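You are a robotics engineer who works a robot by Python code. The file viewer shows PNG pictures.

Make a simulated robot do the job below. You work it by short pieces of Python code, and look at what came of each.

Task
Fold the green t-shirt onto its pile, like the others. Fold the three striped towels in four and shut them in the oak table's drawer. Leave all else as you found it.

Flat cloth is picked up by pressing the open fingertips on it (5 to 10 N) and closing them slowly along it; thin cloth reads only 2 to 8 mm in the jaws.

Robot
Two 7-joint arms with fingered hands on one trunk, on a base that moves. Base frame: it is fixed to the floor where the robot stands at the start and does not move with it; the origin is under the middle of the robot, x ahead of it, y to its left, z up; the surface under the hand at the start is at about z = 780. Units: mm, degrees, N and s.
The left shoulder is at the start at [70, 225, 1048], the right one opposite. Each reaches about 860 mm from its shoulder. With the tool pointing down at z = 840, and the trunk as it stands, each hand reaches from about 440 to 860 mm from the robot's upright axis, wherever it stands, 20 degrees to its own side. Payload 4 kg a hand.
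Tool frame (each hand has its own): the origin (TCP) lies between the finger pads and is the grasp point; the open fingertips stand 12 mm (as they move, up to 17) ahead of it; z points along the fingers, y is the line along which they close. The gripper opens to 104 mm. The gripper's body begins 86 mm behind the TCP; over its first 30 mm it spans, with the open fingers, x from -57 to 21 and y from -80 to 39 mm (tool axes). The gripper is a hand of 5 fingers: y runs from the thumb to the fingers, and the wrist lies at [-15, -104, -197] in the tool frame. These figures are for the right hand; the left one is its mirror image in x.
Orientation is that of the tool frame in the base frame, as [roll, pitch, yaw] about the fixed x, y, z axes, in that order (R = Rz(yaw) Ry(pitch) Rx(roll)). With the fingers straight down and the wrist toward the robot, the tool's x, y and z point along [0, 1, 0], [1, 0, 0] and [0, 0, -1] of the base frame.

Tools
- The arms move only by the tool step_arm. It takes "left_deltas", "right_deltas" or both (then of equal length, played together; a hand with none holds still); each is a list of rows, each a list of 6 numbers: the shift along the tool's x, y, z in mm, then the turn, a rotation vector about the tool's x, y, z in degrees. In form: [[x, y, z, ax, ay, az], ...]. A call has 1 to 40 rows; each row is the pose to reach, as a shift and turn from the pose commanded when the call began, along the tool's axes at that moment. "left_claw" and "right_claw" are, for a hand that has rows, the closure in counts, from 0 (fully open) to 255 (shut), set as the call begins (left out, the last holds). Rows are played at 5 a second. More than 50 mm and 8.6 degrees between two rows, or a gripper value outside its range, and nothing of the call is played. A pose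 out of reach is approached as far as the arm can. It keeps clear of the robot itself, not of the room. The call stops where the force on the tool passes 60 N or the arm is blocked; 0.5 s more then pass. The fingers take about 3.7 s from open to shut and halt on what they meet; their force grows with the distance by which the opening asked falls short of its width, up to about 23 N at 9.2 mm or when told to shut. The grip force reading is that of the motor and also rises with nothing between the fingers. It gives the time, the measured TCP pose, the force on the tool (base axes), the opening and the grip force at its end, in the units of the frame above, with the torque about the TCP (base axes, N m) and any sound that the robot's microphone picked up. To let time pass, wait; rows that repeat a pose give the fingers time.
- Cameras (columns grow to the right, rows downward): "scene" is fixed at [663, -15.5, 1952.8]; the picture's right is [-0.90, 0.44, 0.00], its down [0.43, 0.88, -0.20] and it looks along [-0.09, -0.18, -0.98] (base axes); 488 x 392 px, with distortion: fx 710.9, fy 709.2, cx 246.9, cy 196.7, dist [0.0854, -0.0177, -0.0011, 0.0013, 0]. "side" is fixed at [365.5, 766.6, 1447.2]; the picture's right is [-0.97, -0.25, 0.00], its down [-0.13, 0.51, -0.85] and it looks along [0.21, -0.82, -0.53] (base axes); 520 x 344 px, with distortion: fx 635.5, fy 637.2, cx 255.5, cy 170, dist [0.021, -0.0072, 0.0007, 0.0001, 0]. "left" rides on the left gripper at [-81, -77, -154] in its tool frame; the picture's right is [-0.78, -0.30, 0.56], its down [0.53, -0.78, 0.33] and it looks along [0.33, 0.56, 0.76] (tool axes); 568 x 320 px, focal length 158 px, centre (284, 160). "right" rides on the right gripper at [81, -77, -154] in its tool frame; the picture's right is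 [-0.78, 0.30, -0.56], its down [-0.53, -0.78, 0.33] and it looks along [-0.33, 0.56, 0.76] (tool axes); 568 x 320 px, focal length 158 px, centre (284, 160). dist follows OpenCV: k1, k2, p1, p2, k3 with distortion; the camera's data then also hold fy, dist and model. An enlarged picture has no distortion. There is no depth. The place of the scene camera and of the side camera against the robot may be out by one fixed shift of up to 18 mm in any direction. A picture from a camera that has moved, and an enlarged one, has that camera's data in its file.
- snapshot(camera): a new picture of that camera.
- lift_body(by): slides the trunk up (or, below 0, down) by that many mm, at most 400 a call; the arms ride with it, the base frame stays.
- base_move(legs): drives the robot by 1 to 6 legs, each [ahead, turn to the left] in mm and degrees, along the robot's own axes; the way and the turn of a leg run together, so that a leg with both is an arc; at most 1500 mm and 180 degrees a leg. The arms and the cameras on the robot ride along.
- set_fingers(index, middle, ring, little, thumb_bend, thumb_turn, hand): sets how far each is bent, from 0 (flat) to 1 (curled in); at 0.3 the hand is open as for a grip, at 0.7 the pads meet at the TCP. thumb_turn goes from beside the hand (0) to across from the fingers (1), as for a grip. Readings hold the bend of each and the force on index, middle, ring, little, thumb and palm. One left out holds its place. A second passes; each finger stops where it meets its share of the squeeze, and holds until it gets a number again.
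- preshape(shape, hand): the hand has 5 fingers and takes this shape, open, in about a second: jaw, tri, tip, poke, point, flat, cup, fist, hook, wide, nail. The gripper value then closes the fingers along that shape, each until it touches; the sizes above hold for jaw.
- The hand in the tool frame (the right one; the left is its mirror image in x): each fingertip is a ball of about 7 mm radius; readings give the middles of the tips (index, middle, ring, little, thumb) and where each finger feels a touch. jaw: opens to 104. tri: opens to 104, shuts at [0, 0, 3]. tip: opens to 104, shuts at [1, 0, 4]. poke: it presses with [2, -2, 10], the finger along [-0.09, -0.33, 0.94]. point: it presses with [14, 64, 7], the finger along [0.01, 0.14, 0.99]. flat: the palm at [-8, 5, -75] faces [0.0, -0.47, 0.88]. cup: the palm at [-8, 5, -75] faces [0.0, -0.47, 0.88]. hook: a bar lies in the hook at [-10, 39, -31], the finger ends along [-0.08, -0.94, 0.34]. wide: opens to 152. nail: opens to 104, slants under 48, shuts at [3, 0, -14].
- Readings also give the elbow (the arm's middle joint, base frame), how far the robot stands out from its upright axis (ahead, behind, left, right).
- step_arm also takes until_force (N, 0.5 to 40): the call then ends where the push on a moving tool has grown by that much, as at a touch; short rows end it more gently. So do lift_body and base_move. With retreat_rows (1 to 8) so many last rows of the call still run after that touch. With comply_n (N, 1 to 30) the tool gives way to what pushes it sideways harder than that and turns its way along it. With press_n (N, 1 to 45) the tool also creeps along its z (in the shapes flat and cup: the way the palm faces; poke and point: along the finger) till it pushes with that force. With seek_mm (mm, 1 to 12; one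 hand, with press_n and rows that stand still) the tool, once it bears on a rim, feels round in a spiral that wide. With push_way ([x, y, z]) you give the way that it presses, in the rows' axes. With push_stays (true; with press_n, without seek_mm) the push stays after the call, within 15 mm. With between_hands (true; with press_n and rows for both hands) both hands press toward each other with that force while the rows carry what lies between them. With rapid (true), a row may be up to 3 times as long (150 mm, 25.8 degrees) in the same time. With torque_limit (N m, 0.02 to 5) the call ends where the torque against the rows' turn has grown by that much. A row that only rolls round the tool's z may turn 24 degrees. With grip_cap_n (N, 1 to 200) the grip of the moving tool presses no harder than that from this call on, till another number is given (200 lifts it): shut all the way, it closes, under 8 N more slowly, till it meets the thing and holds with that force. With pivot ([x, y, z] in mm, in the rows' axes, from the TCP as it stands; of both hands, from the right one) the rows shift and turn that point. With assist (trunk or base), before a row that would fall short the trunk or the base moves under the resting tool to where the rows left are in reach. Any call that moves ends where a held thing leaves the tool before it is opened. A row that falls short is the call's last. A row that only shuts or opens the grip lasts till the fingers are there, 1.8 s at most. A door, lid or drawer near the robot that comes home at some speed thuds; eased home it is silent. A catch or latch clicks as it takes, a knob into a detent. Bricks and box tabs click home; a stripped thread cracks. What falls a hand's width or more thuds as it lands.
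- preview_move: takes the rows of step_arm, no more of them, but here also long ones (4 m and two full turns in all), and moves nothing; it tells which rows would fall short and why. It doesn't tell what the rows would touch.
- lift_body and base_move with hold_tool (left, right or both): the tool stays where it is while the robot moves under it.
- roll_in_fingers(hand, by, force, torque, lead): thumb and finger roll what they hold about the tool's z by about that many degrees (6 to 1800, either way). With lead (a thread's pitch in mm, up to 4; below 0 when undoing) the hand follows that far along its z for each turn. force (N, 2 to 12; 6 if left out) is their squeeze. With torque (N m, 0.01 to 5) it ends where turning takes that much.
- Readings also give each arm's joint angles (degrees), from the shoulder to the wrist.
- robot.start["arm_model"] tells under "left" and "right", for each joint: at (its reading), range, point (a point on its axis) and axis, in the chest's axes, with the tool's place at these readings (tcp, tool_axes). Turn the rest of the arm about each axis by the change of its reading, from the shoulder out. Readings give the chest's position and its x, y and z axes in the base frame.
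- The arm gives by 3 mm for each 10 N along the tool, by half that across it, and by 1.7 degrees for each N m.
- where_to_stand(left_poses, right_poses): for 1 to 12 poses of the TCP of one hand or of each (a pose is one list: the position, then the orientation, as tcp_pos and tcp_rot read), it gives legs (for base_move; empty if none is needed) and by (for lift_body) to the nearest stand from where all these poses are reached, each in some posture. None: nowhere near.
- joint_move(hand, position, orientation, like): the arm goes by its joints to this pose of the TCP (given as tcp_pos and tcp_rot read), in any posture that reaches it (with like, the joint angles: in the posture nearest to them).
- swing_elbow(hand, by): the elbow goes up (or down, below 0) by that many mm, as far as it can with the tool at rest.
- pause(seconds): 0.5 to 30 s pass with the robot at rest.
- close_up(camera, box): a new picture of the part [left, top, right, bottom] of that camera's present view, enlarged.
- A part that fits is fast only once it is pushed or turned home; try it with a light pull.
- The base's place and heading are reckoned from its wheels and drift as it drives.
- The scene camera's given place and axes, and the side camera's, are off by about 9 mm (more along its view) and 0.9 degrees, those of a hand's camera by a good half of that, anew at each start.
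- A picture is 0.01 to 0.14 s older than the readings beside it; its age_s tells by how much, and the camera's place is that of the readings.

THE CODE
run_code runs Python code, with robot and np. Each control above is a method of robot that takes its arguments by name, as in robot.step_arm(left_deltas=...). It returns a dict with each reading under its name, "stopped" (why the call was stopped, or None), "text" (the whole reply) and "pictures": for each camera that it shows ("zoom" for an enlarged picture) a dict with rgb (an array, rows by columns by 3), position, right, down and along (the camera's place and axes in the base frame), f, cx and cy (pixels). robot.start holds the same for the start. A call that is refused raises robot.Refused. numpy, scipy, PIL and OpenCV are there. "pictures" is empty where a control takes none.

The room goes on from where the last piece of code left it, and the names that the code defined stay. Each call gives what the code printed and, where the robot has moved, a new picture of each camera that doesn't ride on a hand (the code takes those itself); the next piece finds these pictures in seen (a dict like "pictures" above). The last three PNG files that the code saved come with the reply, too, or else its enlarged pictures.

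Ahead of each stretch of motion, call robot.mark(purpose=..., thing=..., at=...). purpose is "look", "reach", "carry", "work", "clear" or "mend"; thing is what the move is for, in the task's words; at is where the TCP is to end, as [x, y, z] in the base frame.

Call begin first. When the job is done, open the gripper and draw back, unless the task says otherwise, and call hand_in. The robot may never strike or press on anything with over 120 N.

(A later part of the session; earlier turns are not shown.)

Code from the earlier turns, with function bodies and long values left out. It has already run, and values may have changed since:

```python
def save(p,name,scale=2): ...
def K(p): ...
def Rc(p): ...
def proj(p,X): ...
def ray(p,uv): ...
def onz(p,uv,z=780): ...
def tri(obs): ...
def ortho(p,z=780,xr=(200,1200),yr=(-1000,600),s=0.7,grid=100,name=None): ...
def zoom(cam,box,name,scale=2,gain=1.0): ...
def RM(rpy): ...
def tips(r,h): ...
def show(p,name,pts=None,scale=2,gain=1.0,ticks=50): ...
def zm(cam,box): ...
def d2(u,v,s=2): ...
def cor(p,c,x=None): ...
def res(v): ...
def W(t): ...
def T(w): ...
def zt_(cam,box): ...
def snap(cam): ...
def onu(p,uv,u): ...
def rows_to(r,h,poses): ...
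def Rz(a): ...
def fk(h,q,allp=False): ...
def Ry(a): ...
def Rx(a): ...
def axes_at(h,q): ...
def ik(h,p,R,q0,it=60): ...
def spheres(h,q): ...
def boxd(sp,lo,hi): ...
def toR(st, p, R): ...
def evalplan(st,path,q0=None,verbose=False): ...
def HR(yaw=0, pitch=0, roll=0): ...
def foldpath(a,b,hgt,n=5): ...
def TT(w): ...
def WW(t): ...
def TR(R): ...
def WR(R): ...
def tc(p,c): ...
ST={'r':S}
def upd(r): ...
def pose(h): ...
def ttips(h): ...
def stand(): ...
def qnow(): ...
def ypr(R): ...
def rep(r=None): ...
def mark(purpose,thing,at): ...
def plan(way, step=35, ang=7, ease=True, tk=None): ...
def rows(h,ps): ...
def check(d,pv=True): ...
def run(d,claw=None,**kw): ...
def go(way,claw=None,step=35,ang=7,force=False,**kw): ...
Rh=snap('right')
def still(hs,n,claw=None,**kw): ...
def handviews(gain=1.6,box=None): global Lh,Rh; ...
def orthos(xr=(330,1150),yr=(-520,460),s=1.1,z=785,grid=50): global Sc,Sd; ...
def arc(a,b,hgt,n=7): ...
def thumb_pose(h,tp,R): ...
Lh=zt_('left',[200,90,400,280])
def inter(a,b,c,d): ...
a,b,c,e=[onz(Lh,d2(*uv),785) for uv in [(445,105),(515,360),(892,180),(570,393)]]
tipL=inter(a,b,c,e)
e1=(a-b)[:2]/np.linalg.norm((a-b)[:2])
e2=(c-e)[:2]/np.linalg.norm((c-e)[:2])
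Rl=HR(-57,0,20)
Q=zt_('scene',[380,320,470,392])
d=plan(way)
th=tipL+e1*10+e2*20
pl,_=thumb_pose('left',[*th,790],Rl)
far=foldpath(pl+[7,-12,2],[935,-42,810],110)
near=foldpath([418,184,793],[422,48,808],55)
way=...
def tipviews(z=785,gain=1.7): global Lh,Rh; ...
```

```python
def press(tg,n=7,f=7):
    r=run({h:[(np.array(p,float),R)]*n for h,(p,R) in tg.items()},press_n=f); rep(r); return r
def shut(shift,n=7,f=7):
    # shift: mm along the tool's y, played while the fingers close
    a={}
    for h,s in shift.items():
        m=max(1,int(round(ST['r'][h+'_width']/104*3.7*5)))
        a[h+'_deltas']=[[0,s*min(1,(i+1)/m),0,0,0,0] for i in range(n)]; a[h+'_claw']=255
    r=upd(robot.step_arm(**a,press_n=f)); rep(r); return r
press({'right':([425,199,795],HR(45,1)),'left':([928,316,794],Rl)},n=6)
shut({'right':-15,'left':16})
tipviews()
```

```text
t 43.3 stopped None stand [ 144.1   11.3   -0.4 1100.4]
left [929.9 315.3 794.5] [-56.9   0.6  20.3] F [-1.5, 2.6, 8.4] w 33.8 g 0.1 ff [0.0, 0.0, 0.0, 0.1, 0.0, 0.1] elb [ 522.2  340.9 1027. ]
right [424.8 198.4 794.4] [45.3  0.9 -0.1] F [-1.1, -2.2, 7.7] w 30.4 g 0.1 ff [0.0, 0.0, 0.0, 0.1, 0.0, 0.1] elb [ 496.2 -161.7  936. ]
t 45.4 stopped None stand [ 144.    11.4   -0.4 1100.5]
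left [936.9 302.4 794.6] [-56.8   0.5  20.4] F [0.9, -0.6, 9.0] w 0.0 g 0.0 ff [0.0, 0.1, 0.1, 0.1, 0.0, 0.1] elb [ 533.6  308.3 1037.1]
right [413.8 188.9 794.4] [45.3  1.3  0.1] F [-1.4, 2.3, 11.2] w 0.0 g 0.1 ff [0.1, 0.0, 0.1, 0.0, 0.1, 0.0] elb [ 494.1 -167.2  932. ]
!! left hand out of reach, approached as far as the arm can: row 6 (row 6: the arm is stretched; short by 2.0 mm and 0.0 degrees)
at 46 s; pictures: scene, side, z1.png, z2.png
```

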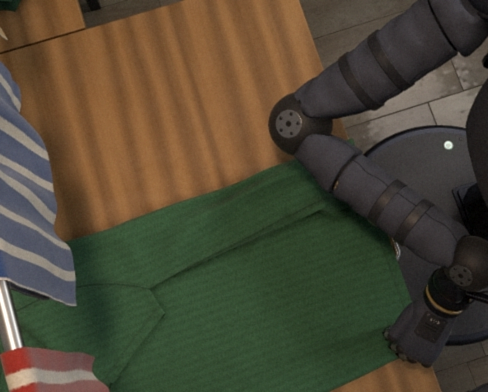

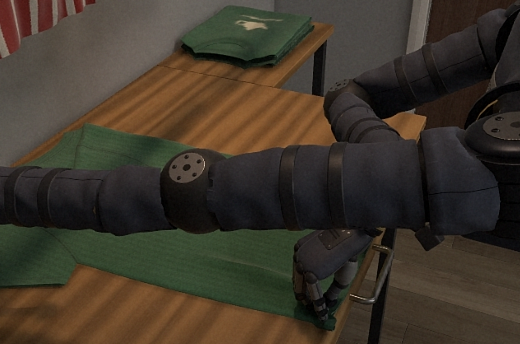

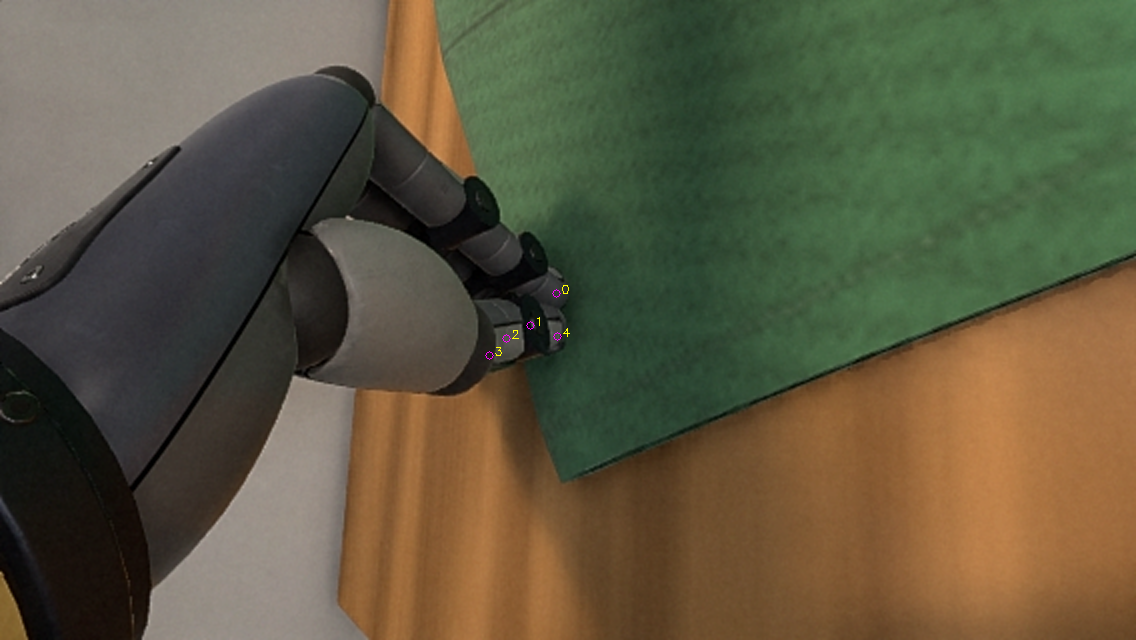

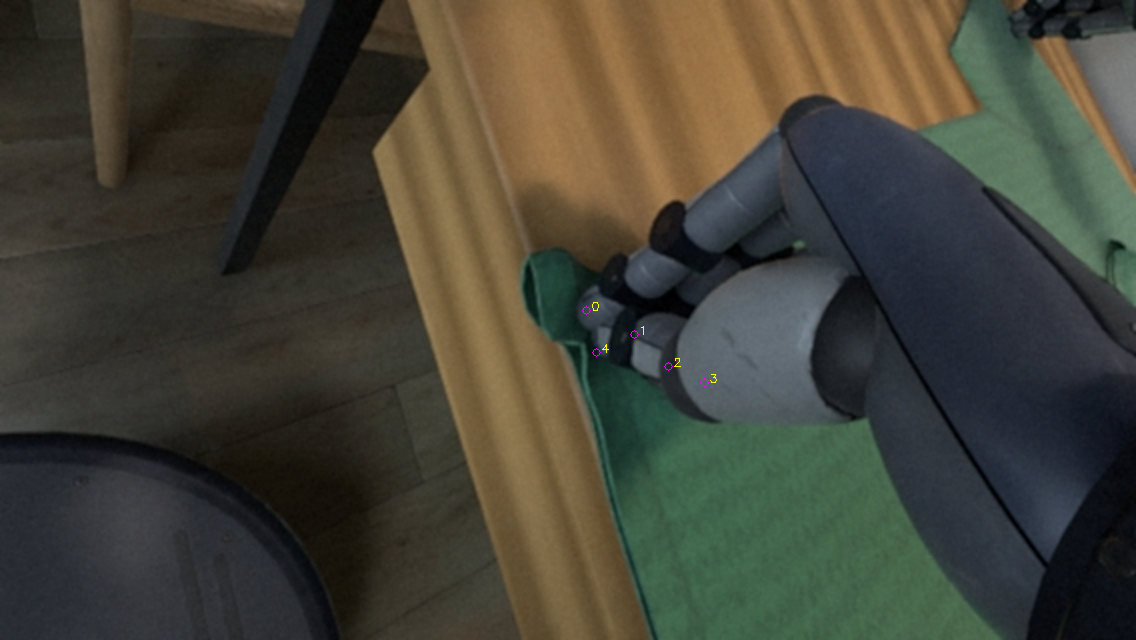

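```python
tipL=onz(Lh,d2(563,482),785)[:2]; print(tipL)
mark('mend','green t-shirt',[*tipL,805])
Rl=HR(-57,0,25)
c=tipL+e1*(10+24)+e2*20
r=go({'left':[([c[0]-2,c[1],812],Rl)]},claw={'left':174})
r=upd(robot.preshape(shape='tip',hand='left')); rep(r); print(r['left_fingertips'])
r=run({'left':[(np.array([c[0]-2,c[1],z]),Rl) for z in (812,811,810,809,808,807,806,805,804,803,802,801,800)]},claw={'left':174}); rep(r); print(r['left_fingertips']); print(ttips('left'))
tipviews()
```

```text
[928.1 351.9]
rows 1 err,jm,aa,body,towel,wall,table [  0.   18.1  78.5  21.2  78.5 136.5  45.8]
['every row is in reach']
t 47.8 stopped None stand [ 145.7   11.9   -0.4 1100.3]
left [925.6 314.5 806.1] [-57.1  -0.3  24.7] F [0.8, 1.3, 0.5] w 27.8 g 0.0 ff [0.0, 0.1, 0.0, 0.1, 0.1, 0.0] elb [ 503.2  383.4 1022. ]
right [414.7 189.2 792.9] [45.2  1.2  0.1] F [-2.5, -0.1, 6.4] w 0.0 g 22.8 ff [0.1, 0.0, 0.1, 0.1, 0.0, 0.0] elb [ 494.1 -167.2  931. ]
t 48.7 stopped None stand [ 145.5   12.    -0.4 1100.4]
left [925.5 314.7 806.2] [-57.1  -0.2  24.7] F [0.4, 1.1, 0.0] w 97.8 g 0.1 ff [0.0, 0.1, 0.1, 0.0, 0.0, 0.1] elb [ 503.2  383.4 1022. ]
right [414.6 189.2 793. ] [45.2  1.2  0.1] F [-1.6, -0.2, 5.8] w 0.0 g 22.8 ff [0.0, 0.0, 0.0, 0.0, 0.0, 0.0] elb [ 494.1 -167.2  931. ]
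[[0.3, 56.9, 3.1], [9.2, -2.7, -43.0], [25.1, -6.9, -52.7], [36.7, -8.7, -58.8], [0.2, -58.8, 2.5]]
t 51.9 stopped None stand [ 145.5   12.    -0.4 1100.4]
left [925.2 311.6 800.7] [-57.1  -0.1  25.2] F [1.5, 0.2, -0.4] w 32.0 g 0.0 ff [0.1, 0.0, 0.1, 0.0, 0.0, 0.0] elb [ 502.   384.2 1018. ]
right [414.6 189.2 792.9] [45.2  1.2  0.1] F [-1.7, -0.2, 6.0] w 0.0 g 23.0 ff [0.0, 0.0, 0.0, 0.0, 0.0, 0.0] elb [ 494.1 -167.2  931. ]
[[-0.1, 23.1, 4.4], [8.6, -4.1, -47.5], [25.4, -6.8, -55.5], [37.1, -7.7, -62.3], [0.0, -23.7, 3.0]]
[[939.2 293.2 796.6]
 [912.5 308.2 847.3]
 [921.  316.9 861.7]
 [927.  321.8 872.9]
 [913.4 332.2 798. ]]
at 52 s; pictures: scene, side, z1.png, z2.png
```

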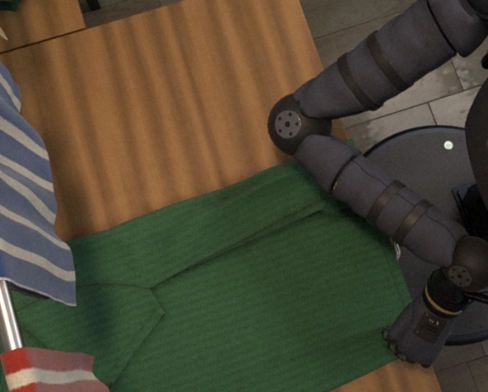

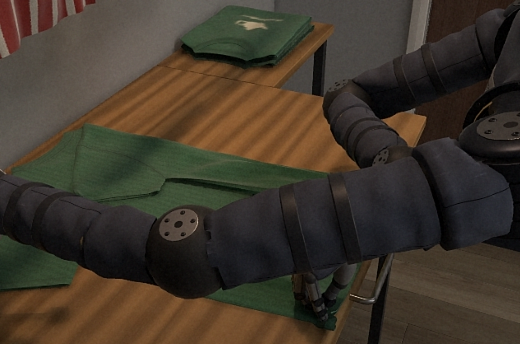

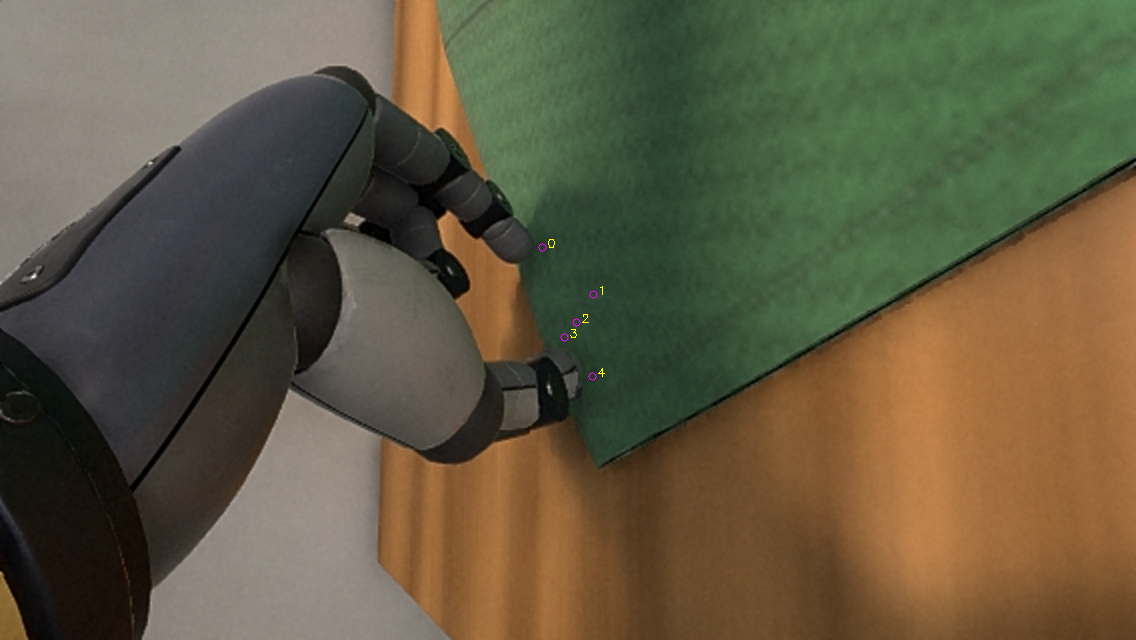

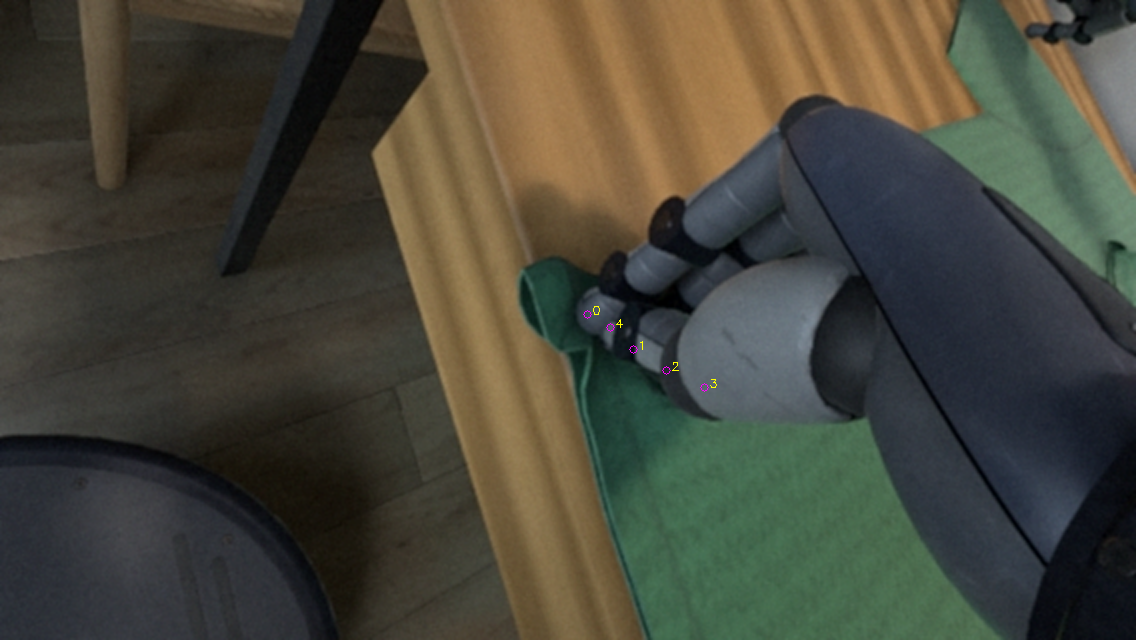

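```python
Rl=HR(-57,2.2,25)
press({'left':([916,313,794],Rl)},n=6)
print(ttips('left'))
shut({'left':12},n=9)
tipviews()
```

```text
t 53.4 stopped None stand [ 144.4   11.5   -0.4 1100.4]
left [918.6 313.  793. ] [-57.    2.2  25.1] F [0.1, -1.6, 8.0] w 30.4 g 0.1 ff [0.0, 0.0, 0.0, 0.0, 5.2, 0.0] elb [ 493.5  393.  1008. ]
right [414.3 189.  793. ] [45.2  1.3  0. ] F [-0.3, 0.6, 5.2] w 0.0 g 22.6 ff [0.0, 0.0, 0.1, 0.0, 0.1, 0.0] elb [ 494.1 -167.2  931. ]
[[933.1 293.8 790.4]
 [905.1 311.3 839.5]
 [913.4 320.2 853.8]
 [919.2 325.4 864.8]
 [908.5 333.3 789.7]]
t 55.9 stopped None stand [ 144.5   11.8   -0.4 1100.3]
left [924.6 303.  792.8] [-56.9   2.4  25. ] F [-0.7, 1.3, 5.4] w 0.0 g 23.7 ff [0.0, 0.0, 0.0, 0.1, 0.7, 0.1] elb [ 499.2  382.7 1009. ]
right [414.3 189.1 793. ] [45.2  1.3  0. ] F [-0.7, 0.4, 4.9] w 0.0 g 23.1 ff [0.0, 0.0, 0.1, 0.0, 0.1, 0.1] elb [ 494.1 -167.2  931. ]
at 56 s; pictures: scene, side, z1.png, z2.png
```

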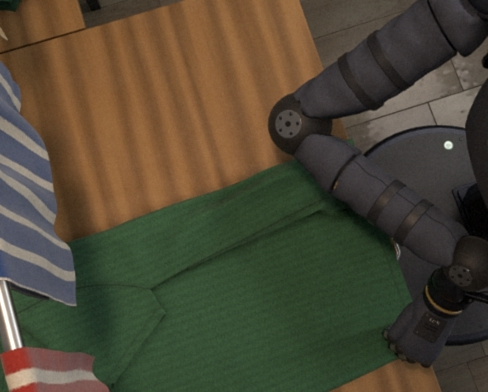

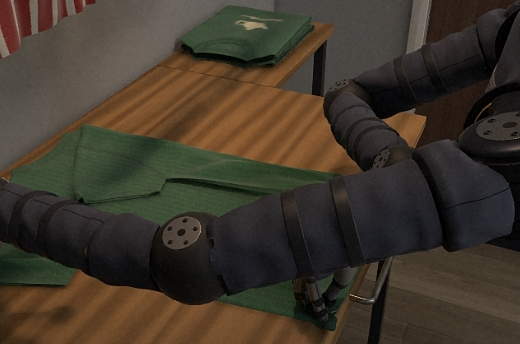

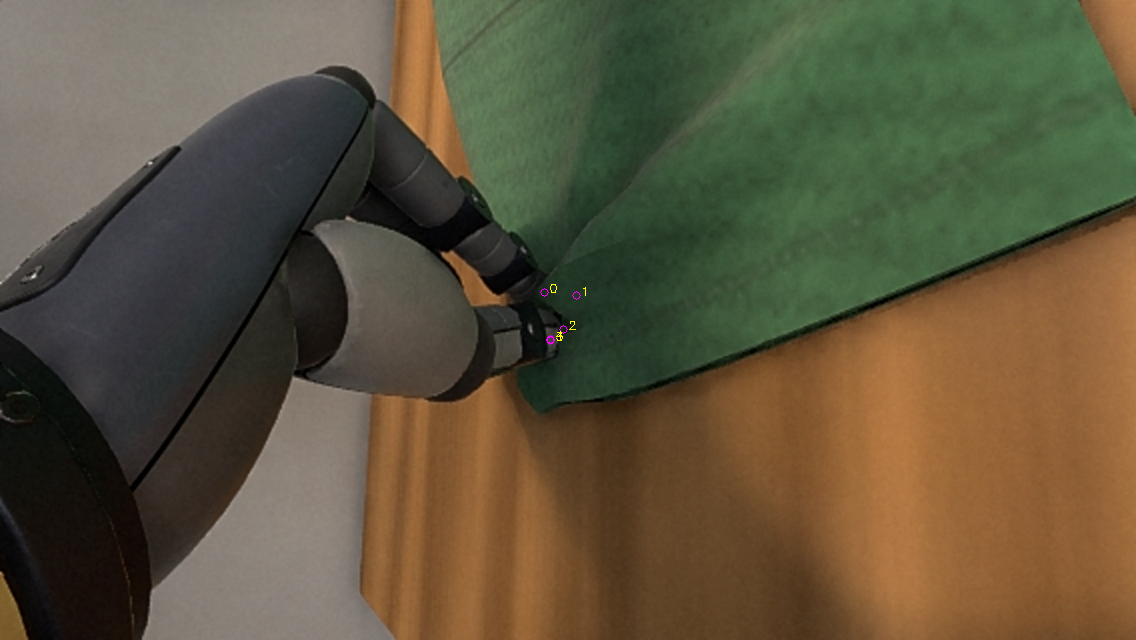

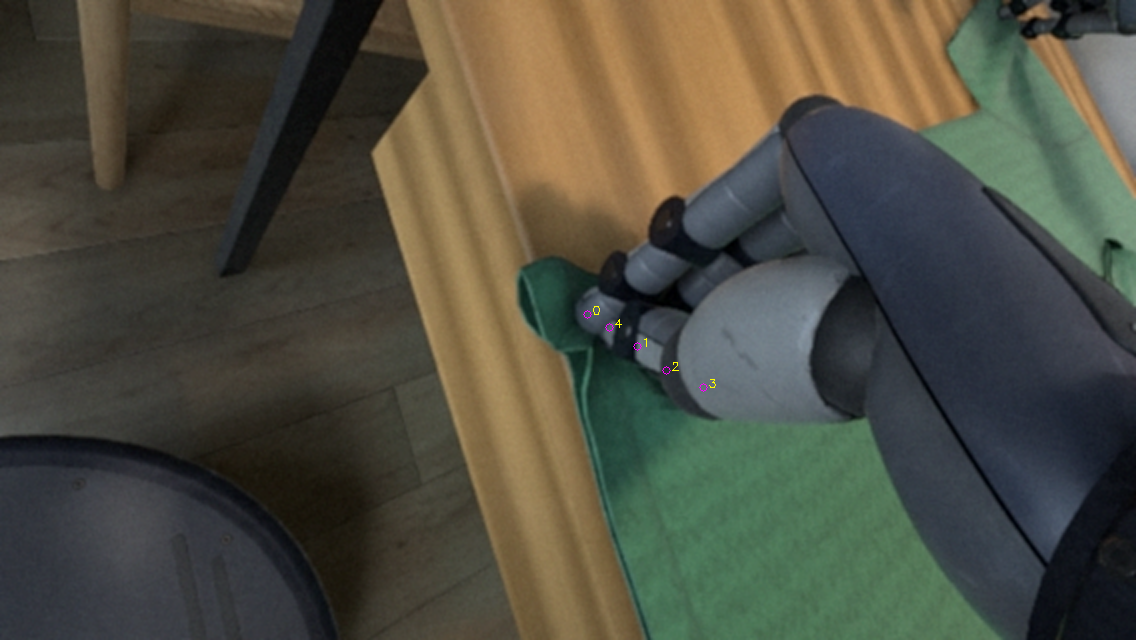

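```python
far=arc(pose('left')[0],[925,0,818],112); near=arc(pose('right')[0],[418,56,812],52)
mark('work','green t-shirt',far[-1])
way={'left':[(p,HR(y,pt,ro)) for p,y,pt,ro in zip(far,[-57,-57,-57,-57,-57,-57],[2,3,4,4,2,0],[29,35,40,40,38,36])],'right':[(p,HR(y,1)) for p,y in zip(near,[46,49,52,56,59,60])]}
r=go(way,step=22)
orthos(); Q=zt_('side',[20,100,260,260]); show(Q,'z1.png',gain=1.6)
```

```text
rows 21 err,jm,aa,body,towel,wall,table [  1.4   3.   68.    4.9  13.6 138.5  51.6]
['every row is in reach']
t 60.7 stopped None stand [ 145.7   12.2   -0.4 1100. ]
left [924.7   0.7 813.3] [-57.4  -0.4  36.1] F [0.7, 1.3, 1.1] w 0.0 g 10.7 ff [0.1, 0.0, 0.0, 0.1, 0.0, 0.0] elb [ 537.6  220.8 1018. ]
right [418.4  54.6 809. ] [59.6  0.6  0.1] F [-3.1, 0.2, 0.6] w 0.0 g 3.1 ff [0.0, 0.1, 0.1, 0.1, 0.0, 0.1] elb [ 473.1 -331.6  932. ]
at 61 s; pictures: scene, side, o1.png, o2.png, z1.png
```

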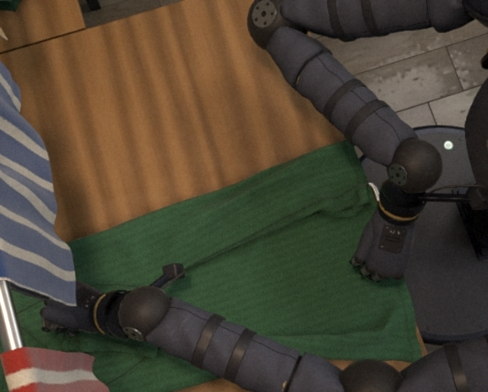

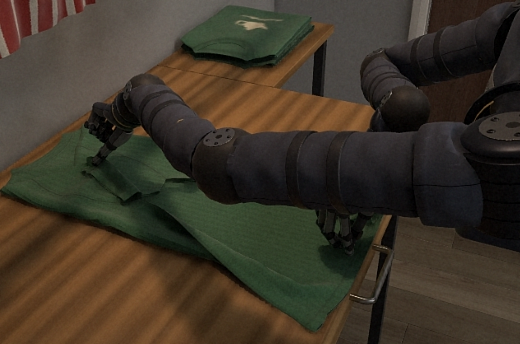

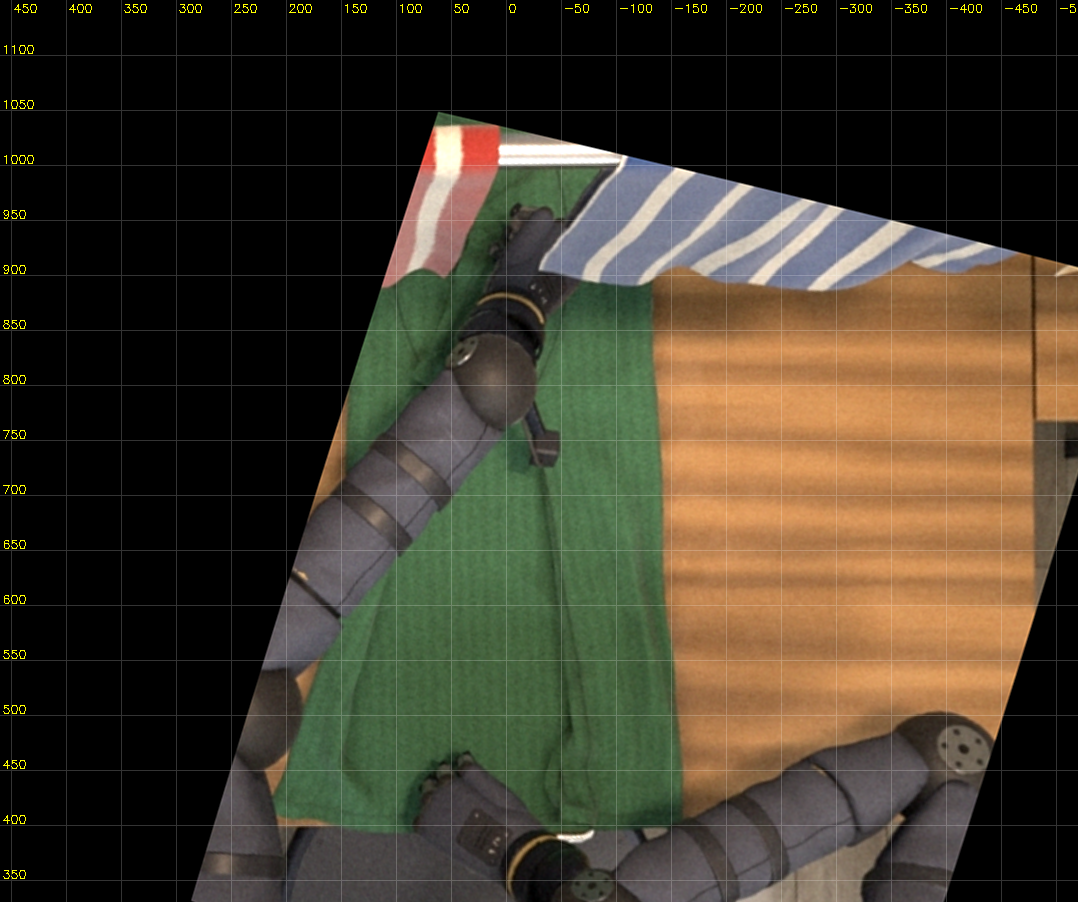

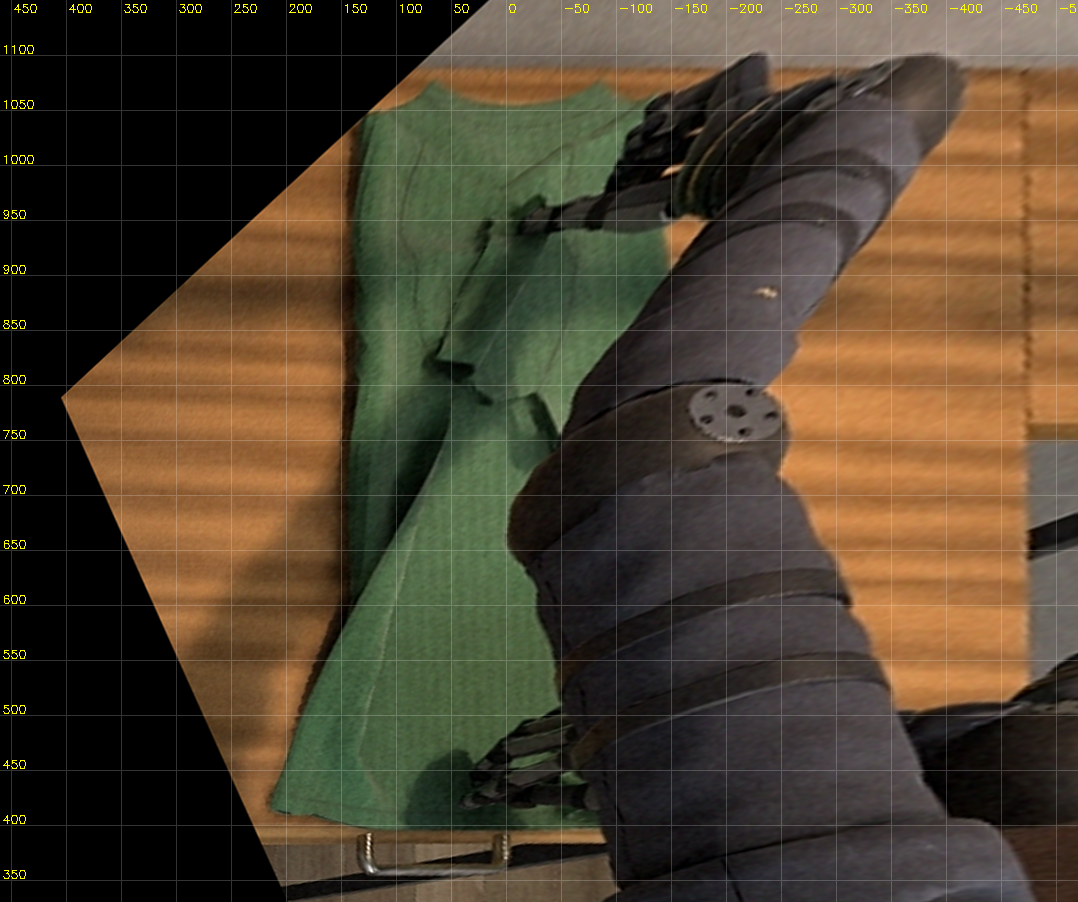

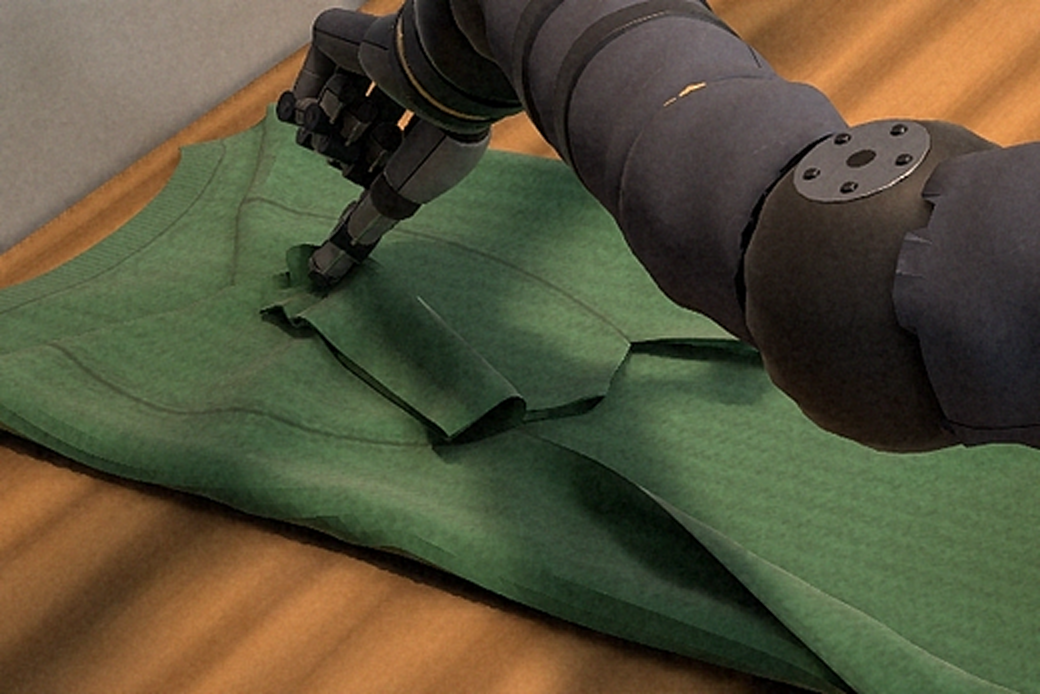

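```python
mark('mend','green t-shirt',[440,182,812])
r=go({'right':[([425,110,835],HR(50,1)),([441,180,815],HR(35,1))]},claw=150,step=22)
tipviews(); Q=zt_('scene',[300,290,460,392]); show(Q,'z3.png',ttips('right')*[1,1,0]+[0,0,785],gain=2)
```

```text
rows 7 err,jm,aa,body,towel,wall,table [  0.    4.2  22.9  11.9  95.7 141.9  60.8]
['every row is in reach']
t 62.6 stopped None stand [ 145.8   12.2   -0.4 1099.7]
left [925.1   1.  812.9] [-57.4  -0.4  36.1] F [-0.5, -0.3, 1.2] w 0.0 g 10.2 ff [0.1, 0.0, 0.1, 0.0, 0.0, 0.0] elb [ 536.8  219.6 1018. ]
right [440.7 180.7 814.4] [35.   0.9  0.1] F [-3.4, -1.9, -1.0] w 43.6 g 0.0 ff [0.0, 0.0, 0.0, 0.0, 0.1, 0.0] elb [ 493.4 -163.2  931. ]
at 63 s; pictures: scene, side, z1.png, z2.png, z3.png
```

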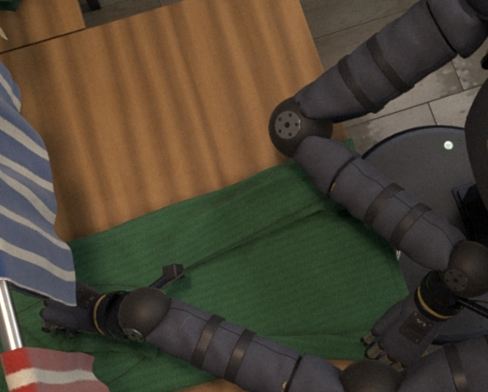

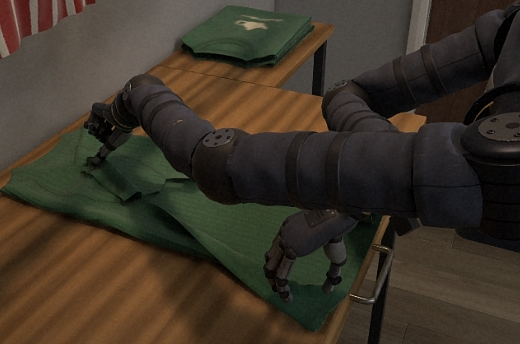

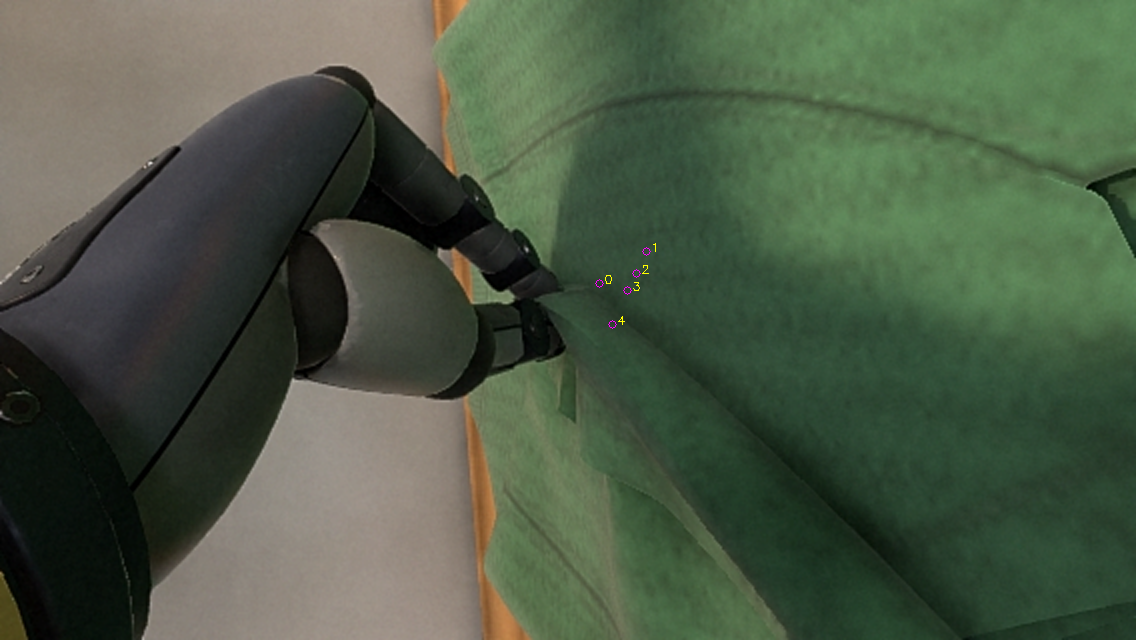

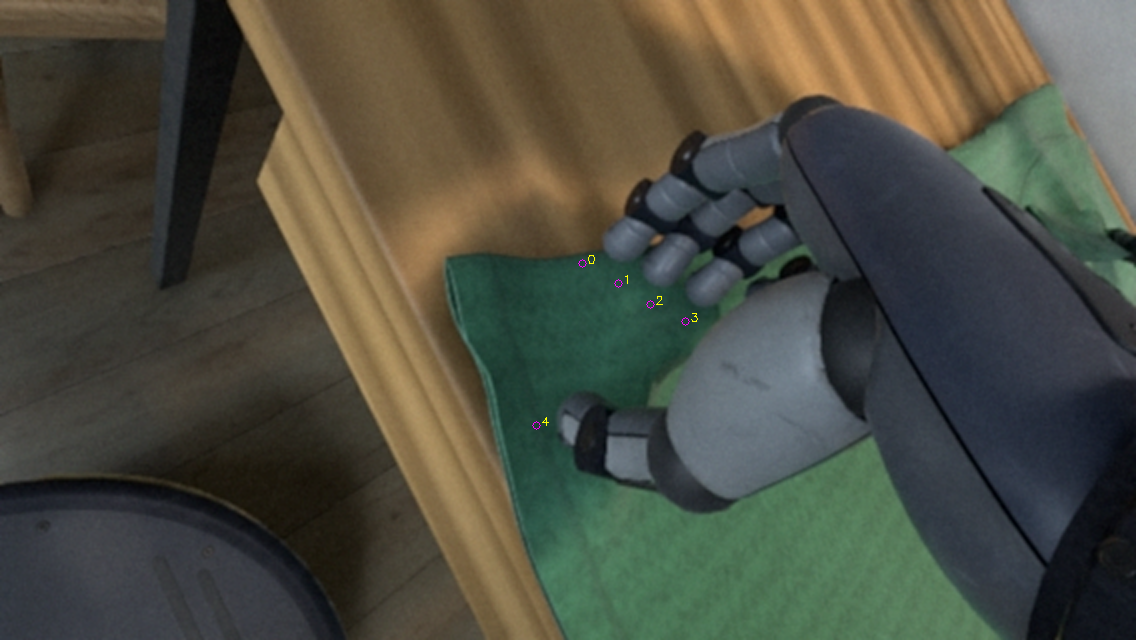

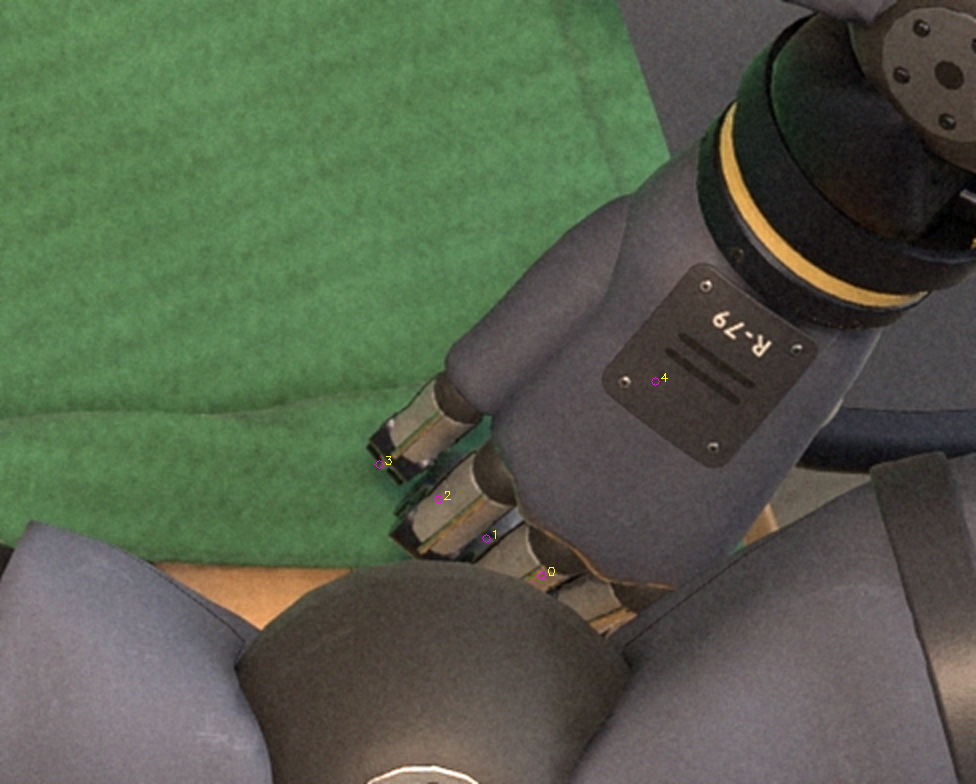

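```python
r=run({'right':[(np.array([440,179,z]),HR(35,1.4)) for z in (804,797,795,795,795,795,795)]},press_n=7); rep(r)
shut({'right':-8},n=11)
Rh=zt_('right',[193,110,353,270]); show(Rh,'z2.png',gain=1.7); print(ST['r']['right_fingertips'])
```

```text
t 64.2 stopped None stand [ 145.6   11.9   -0.4 1099.6]
left [925.    0.8 813. ] [-57.4  -0.4  36.1] F [0.6, -0.4, 2.0] w 0.0 g 10.3 ff [0.0, 0.0, 0.1, 0.0, 0.0, 0.0] elb [ 536.8  219.6 1018. ]
right [439.4 178.6 794.3] [35.2  1.1  0. ] F [-3.8, -1.2, 4.3] w 42.4 g 0.0 ff [0.1, 0.0, 0.0, 0.0, 0.0, 0.0] elb [ 488.5 -170.1  921. ]
t 68.4 stopped None stand [ 145.6   12.    -0.4 1099.7]
left [925.   1. 813.] [-57.4  -0.4  36.1] F [0.6, -0.3, 2.1] w 0.0 g 10.1 ff [0.1, 0.1, 0.0, 0.0, 0.1, 0.0] elb [ 536.8  219.6 1018. ]
right [434.7 175.3 794.1] [35.1  1.6  0. ] F [1.6, 1.1, 7.1] w 0.0 g 22.4 ff [0.1, 0.0, 0.0, 0.0, 0.0, 0.0] elb [ 487.7 -171.2  919. ]
[[5.8, 1.3, 4.2], [-11.1, 4.7, 3.3], [-28.1, 0.1, -0.7], [-43.0, 2.1, -12.0], [-0.8, -10.9, 3.4]]
at 68 s; pictures: scene, side, z2.png
```

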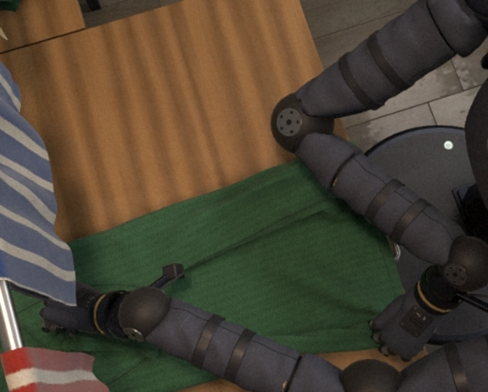

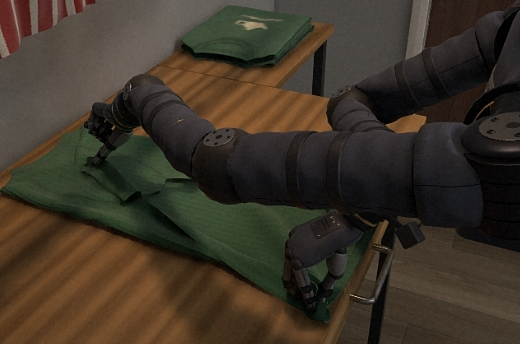

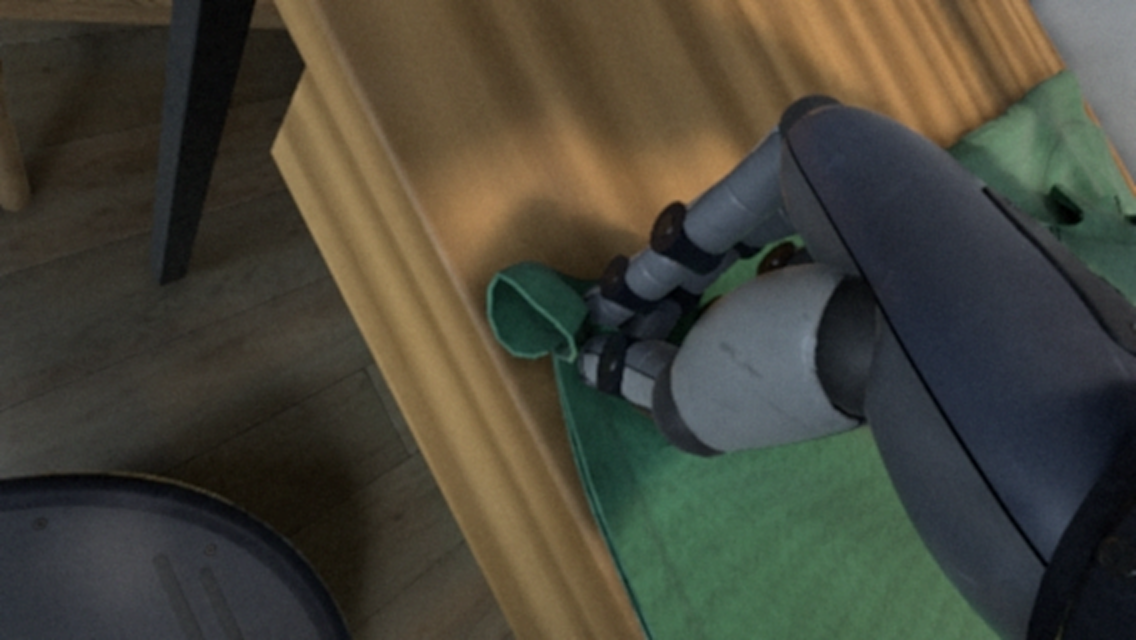

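```python
near=arc(pose('right')[0],[425,62,811],52,n=5)
mark('work','green t-shirt',near[-1])
way={'left':[([925,v,z],HR(-57,0,36)) for v,z in zip((0,-8,-17,-22),(818,820,818,814))],'right':[(p,HR(y,1)) for p,y in zip(near,[38,45,52,57])]}
r=go(way,step=20)
orthos(); Q=zt_('side',[130,150,400,330]); show(Q,'z1.png',gain=1.6)
```

```text
rows 10 err,jm,aa,body,towel,wall,table [  0.    3.8  22.5  16.4  88.7 141.5  59.7]
['every row is in reach']
t 70.9 stopped None stand [ 145.9   12.1   -0.4 1100.2]
left [925.1 -21.6 814.1] [-56.7  -0.   35.7] F [0.3, 0.7, 0.6] w 0.0 g 10.3 ff [0.0, 0.0, 0.0, 0.0, 0.0, 0.0] elb [ 535.7  195.2 1020. ]
right [424.4  61.  808. ] [57.3  0.6 -0.1] F [-1.6, 1.1, -0.1] w 0.0 g 22.8 ff [0.0, 0.0, 0.0, 0.0, 0.0, 0.0] elb [ 479.7 -322.4  937. ]
at 71 s; pictures: scene, side, o1.png, o2.png, z1.png
```

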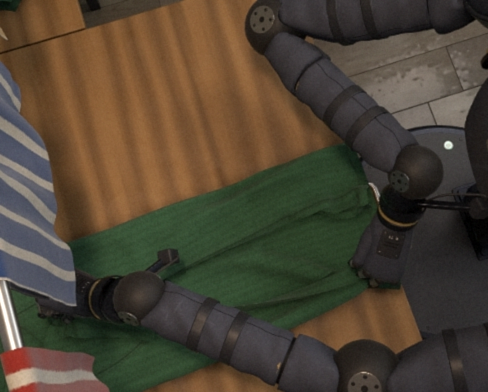

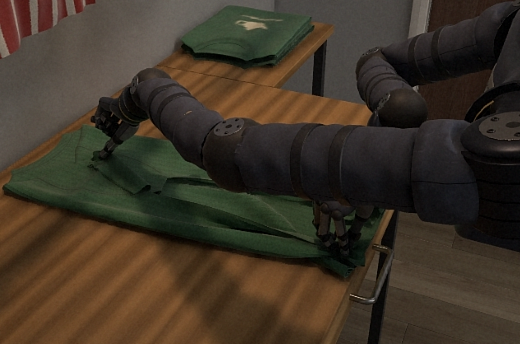

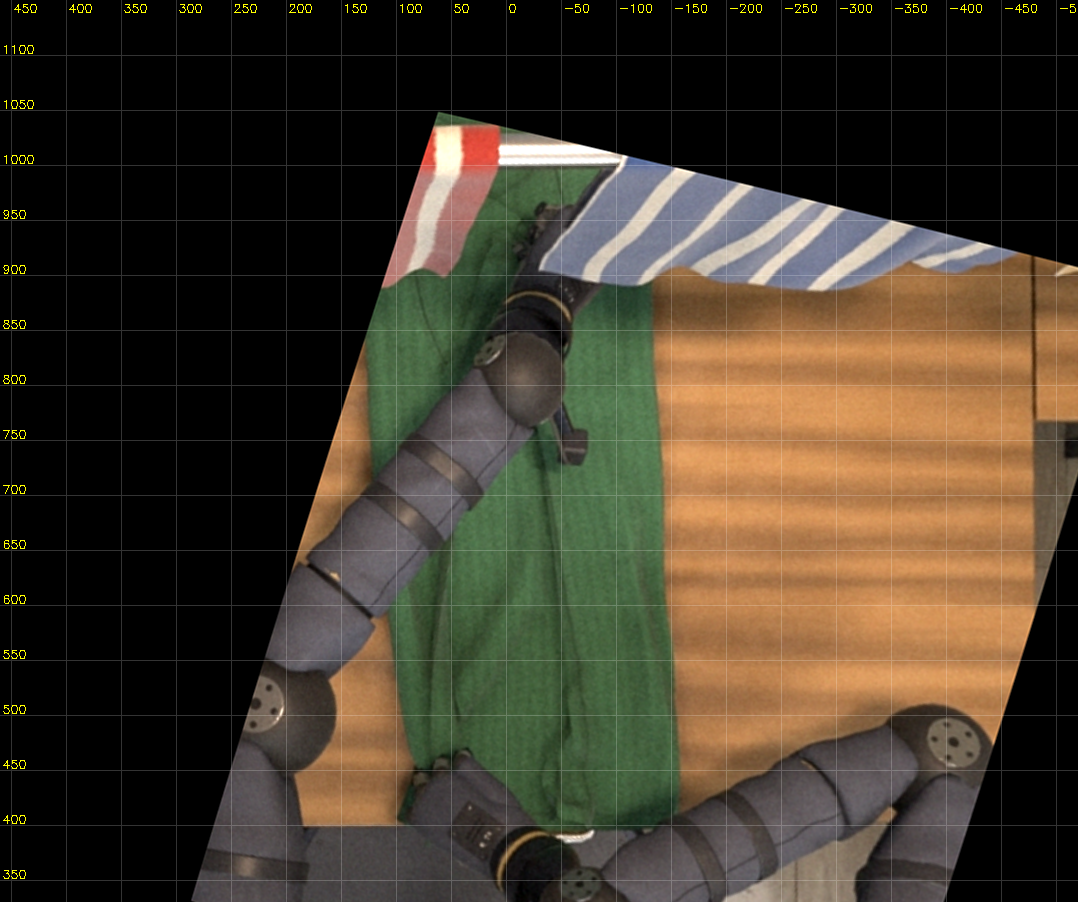

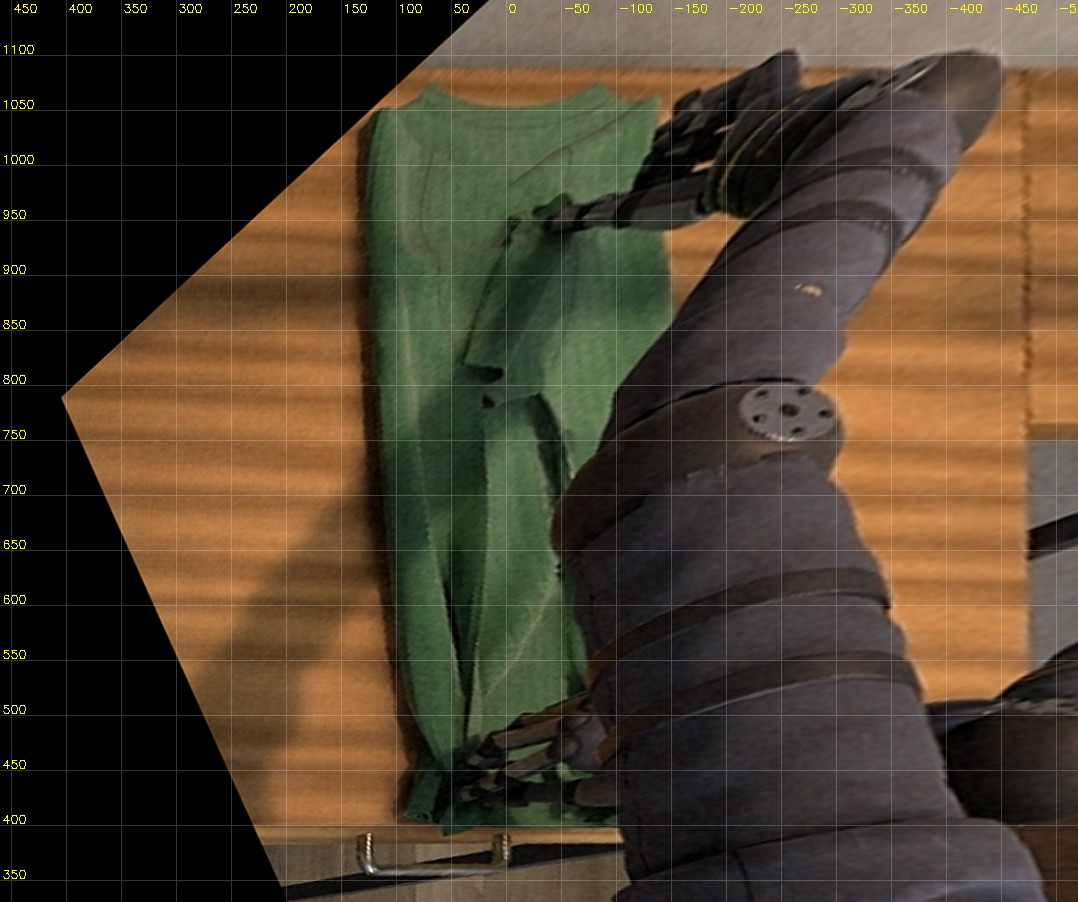

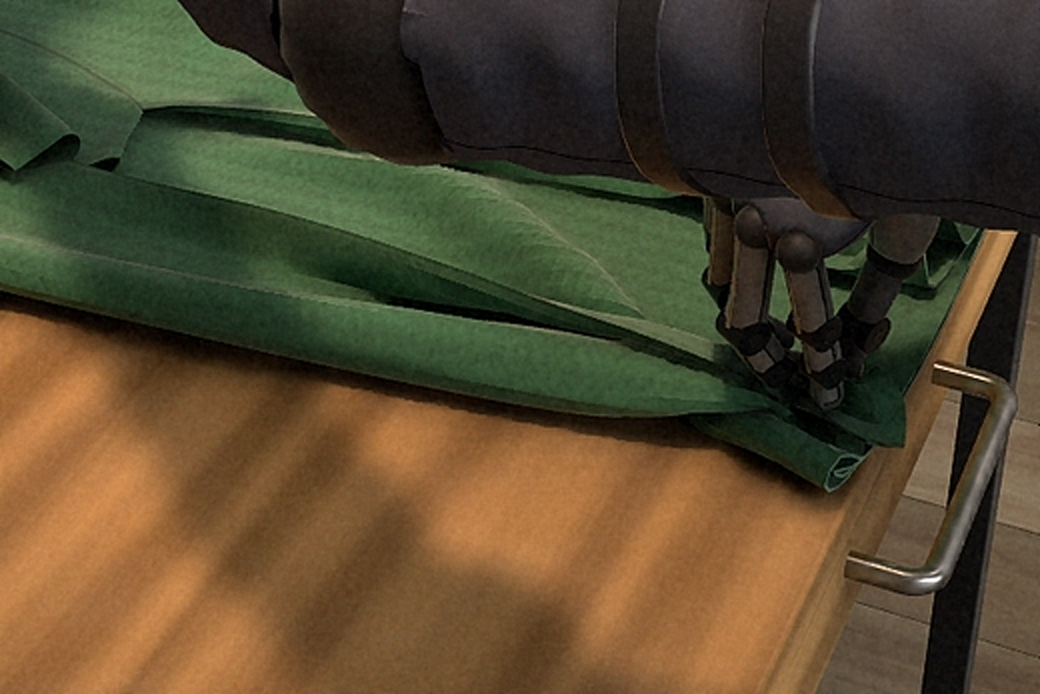

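```python
Q=zt_('right',[170,90,400,290]); show(Q,'z1.png',gain=1.9)
Q=zt_('side',[290,215,380,290]); show(Q,'z2.png',gain=2.2)
Q=zt_('scene',[200,190,420,360]); show(Q,'z3.png',gain=2.2)
```

```text
at 71 s; pictures: z1.png, z2.png, z3.png
```

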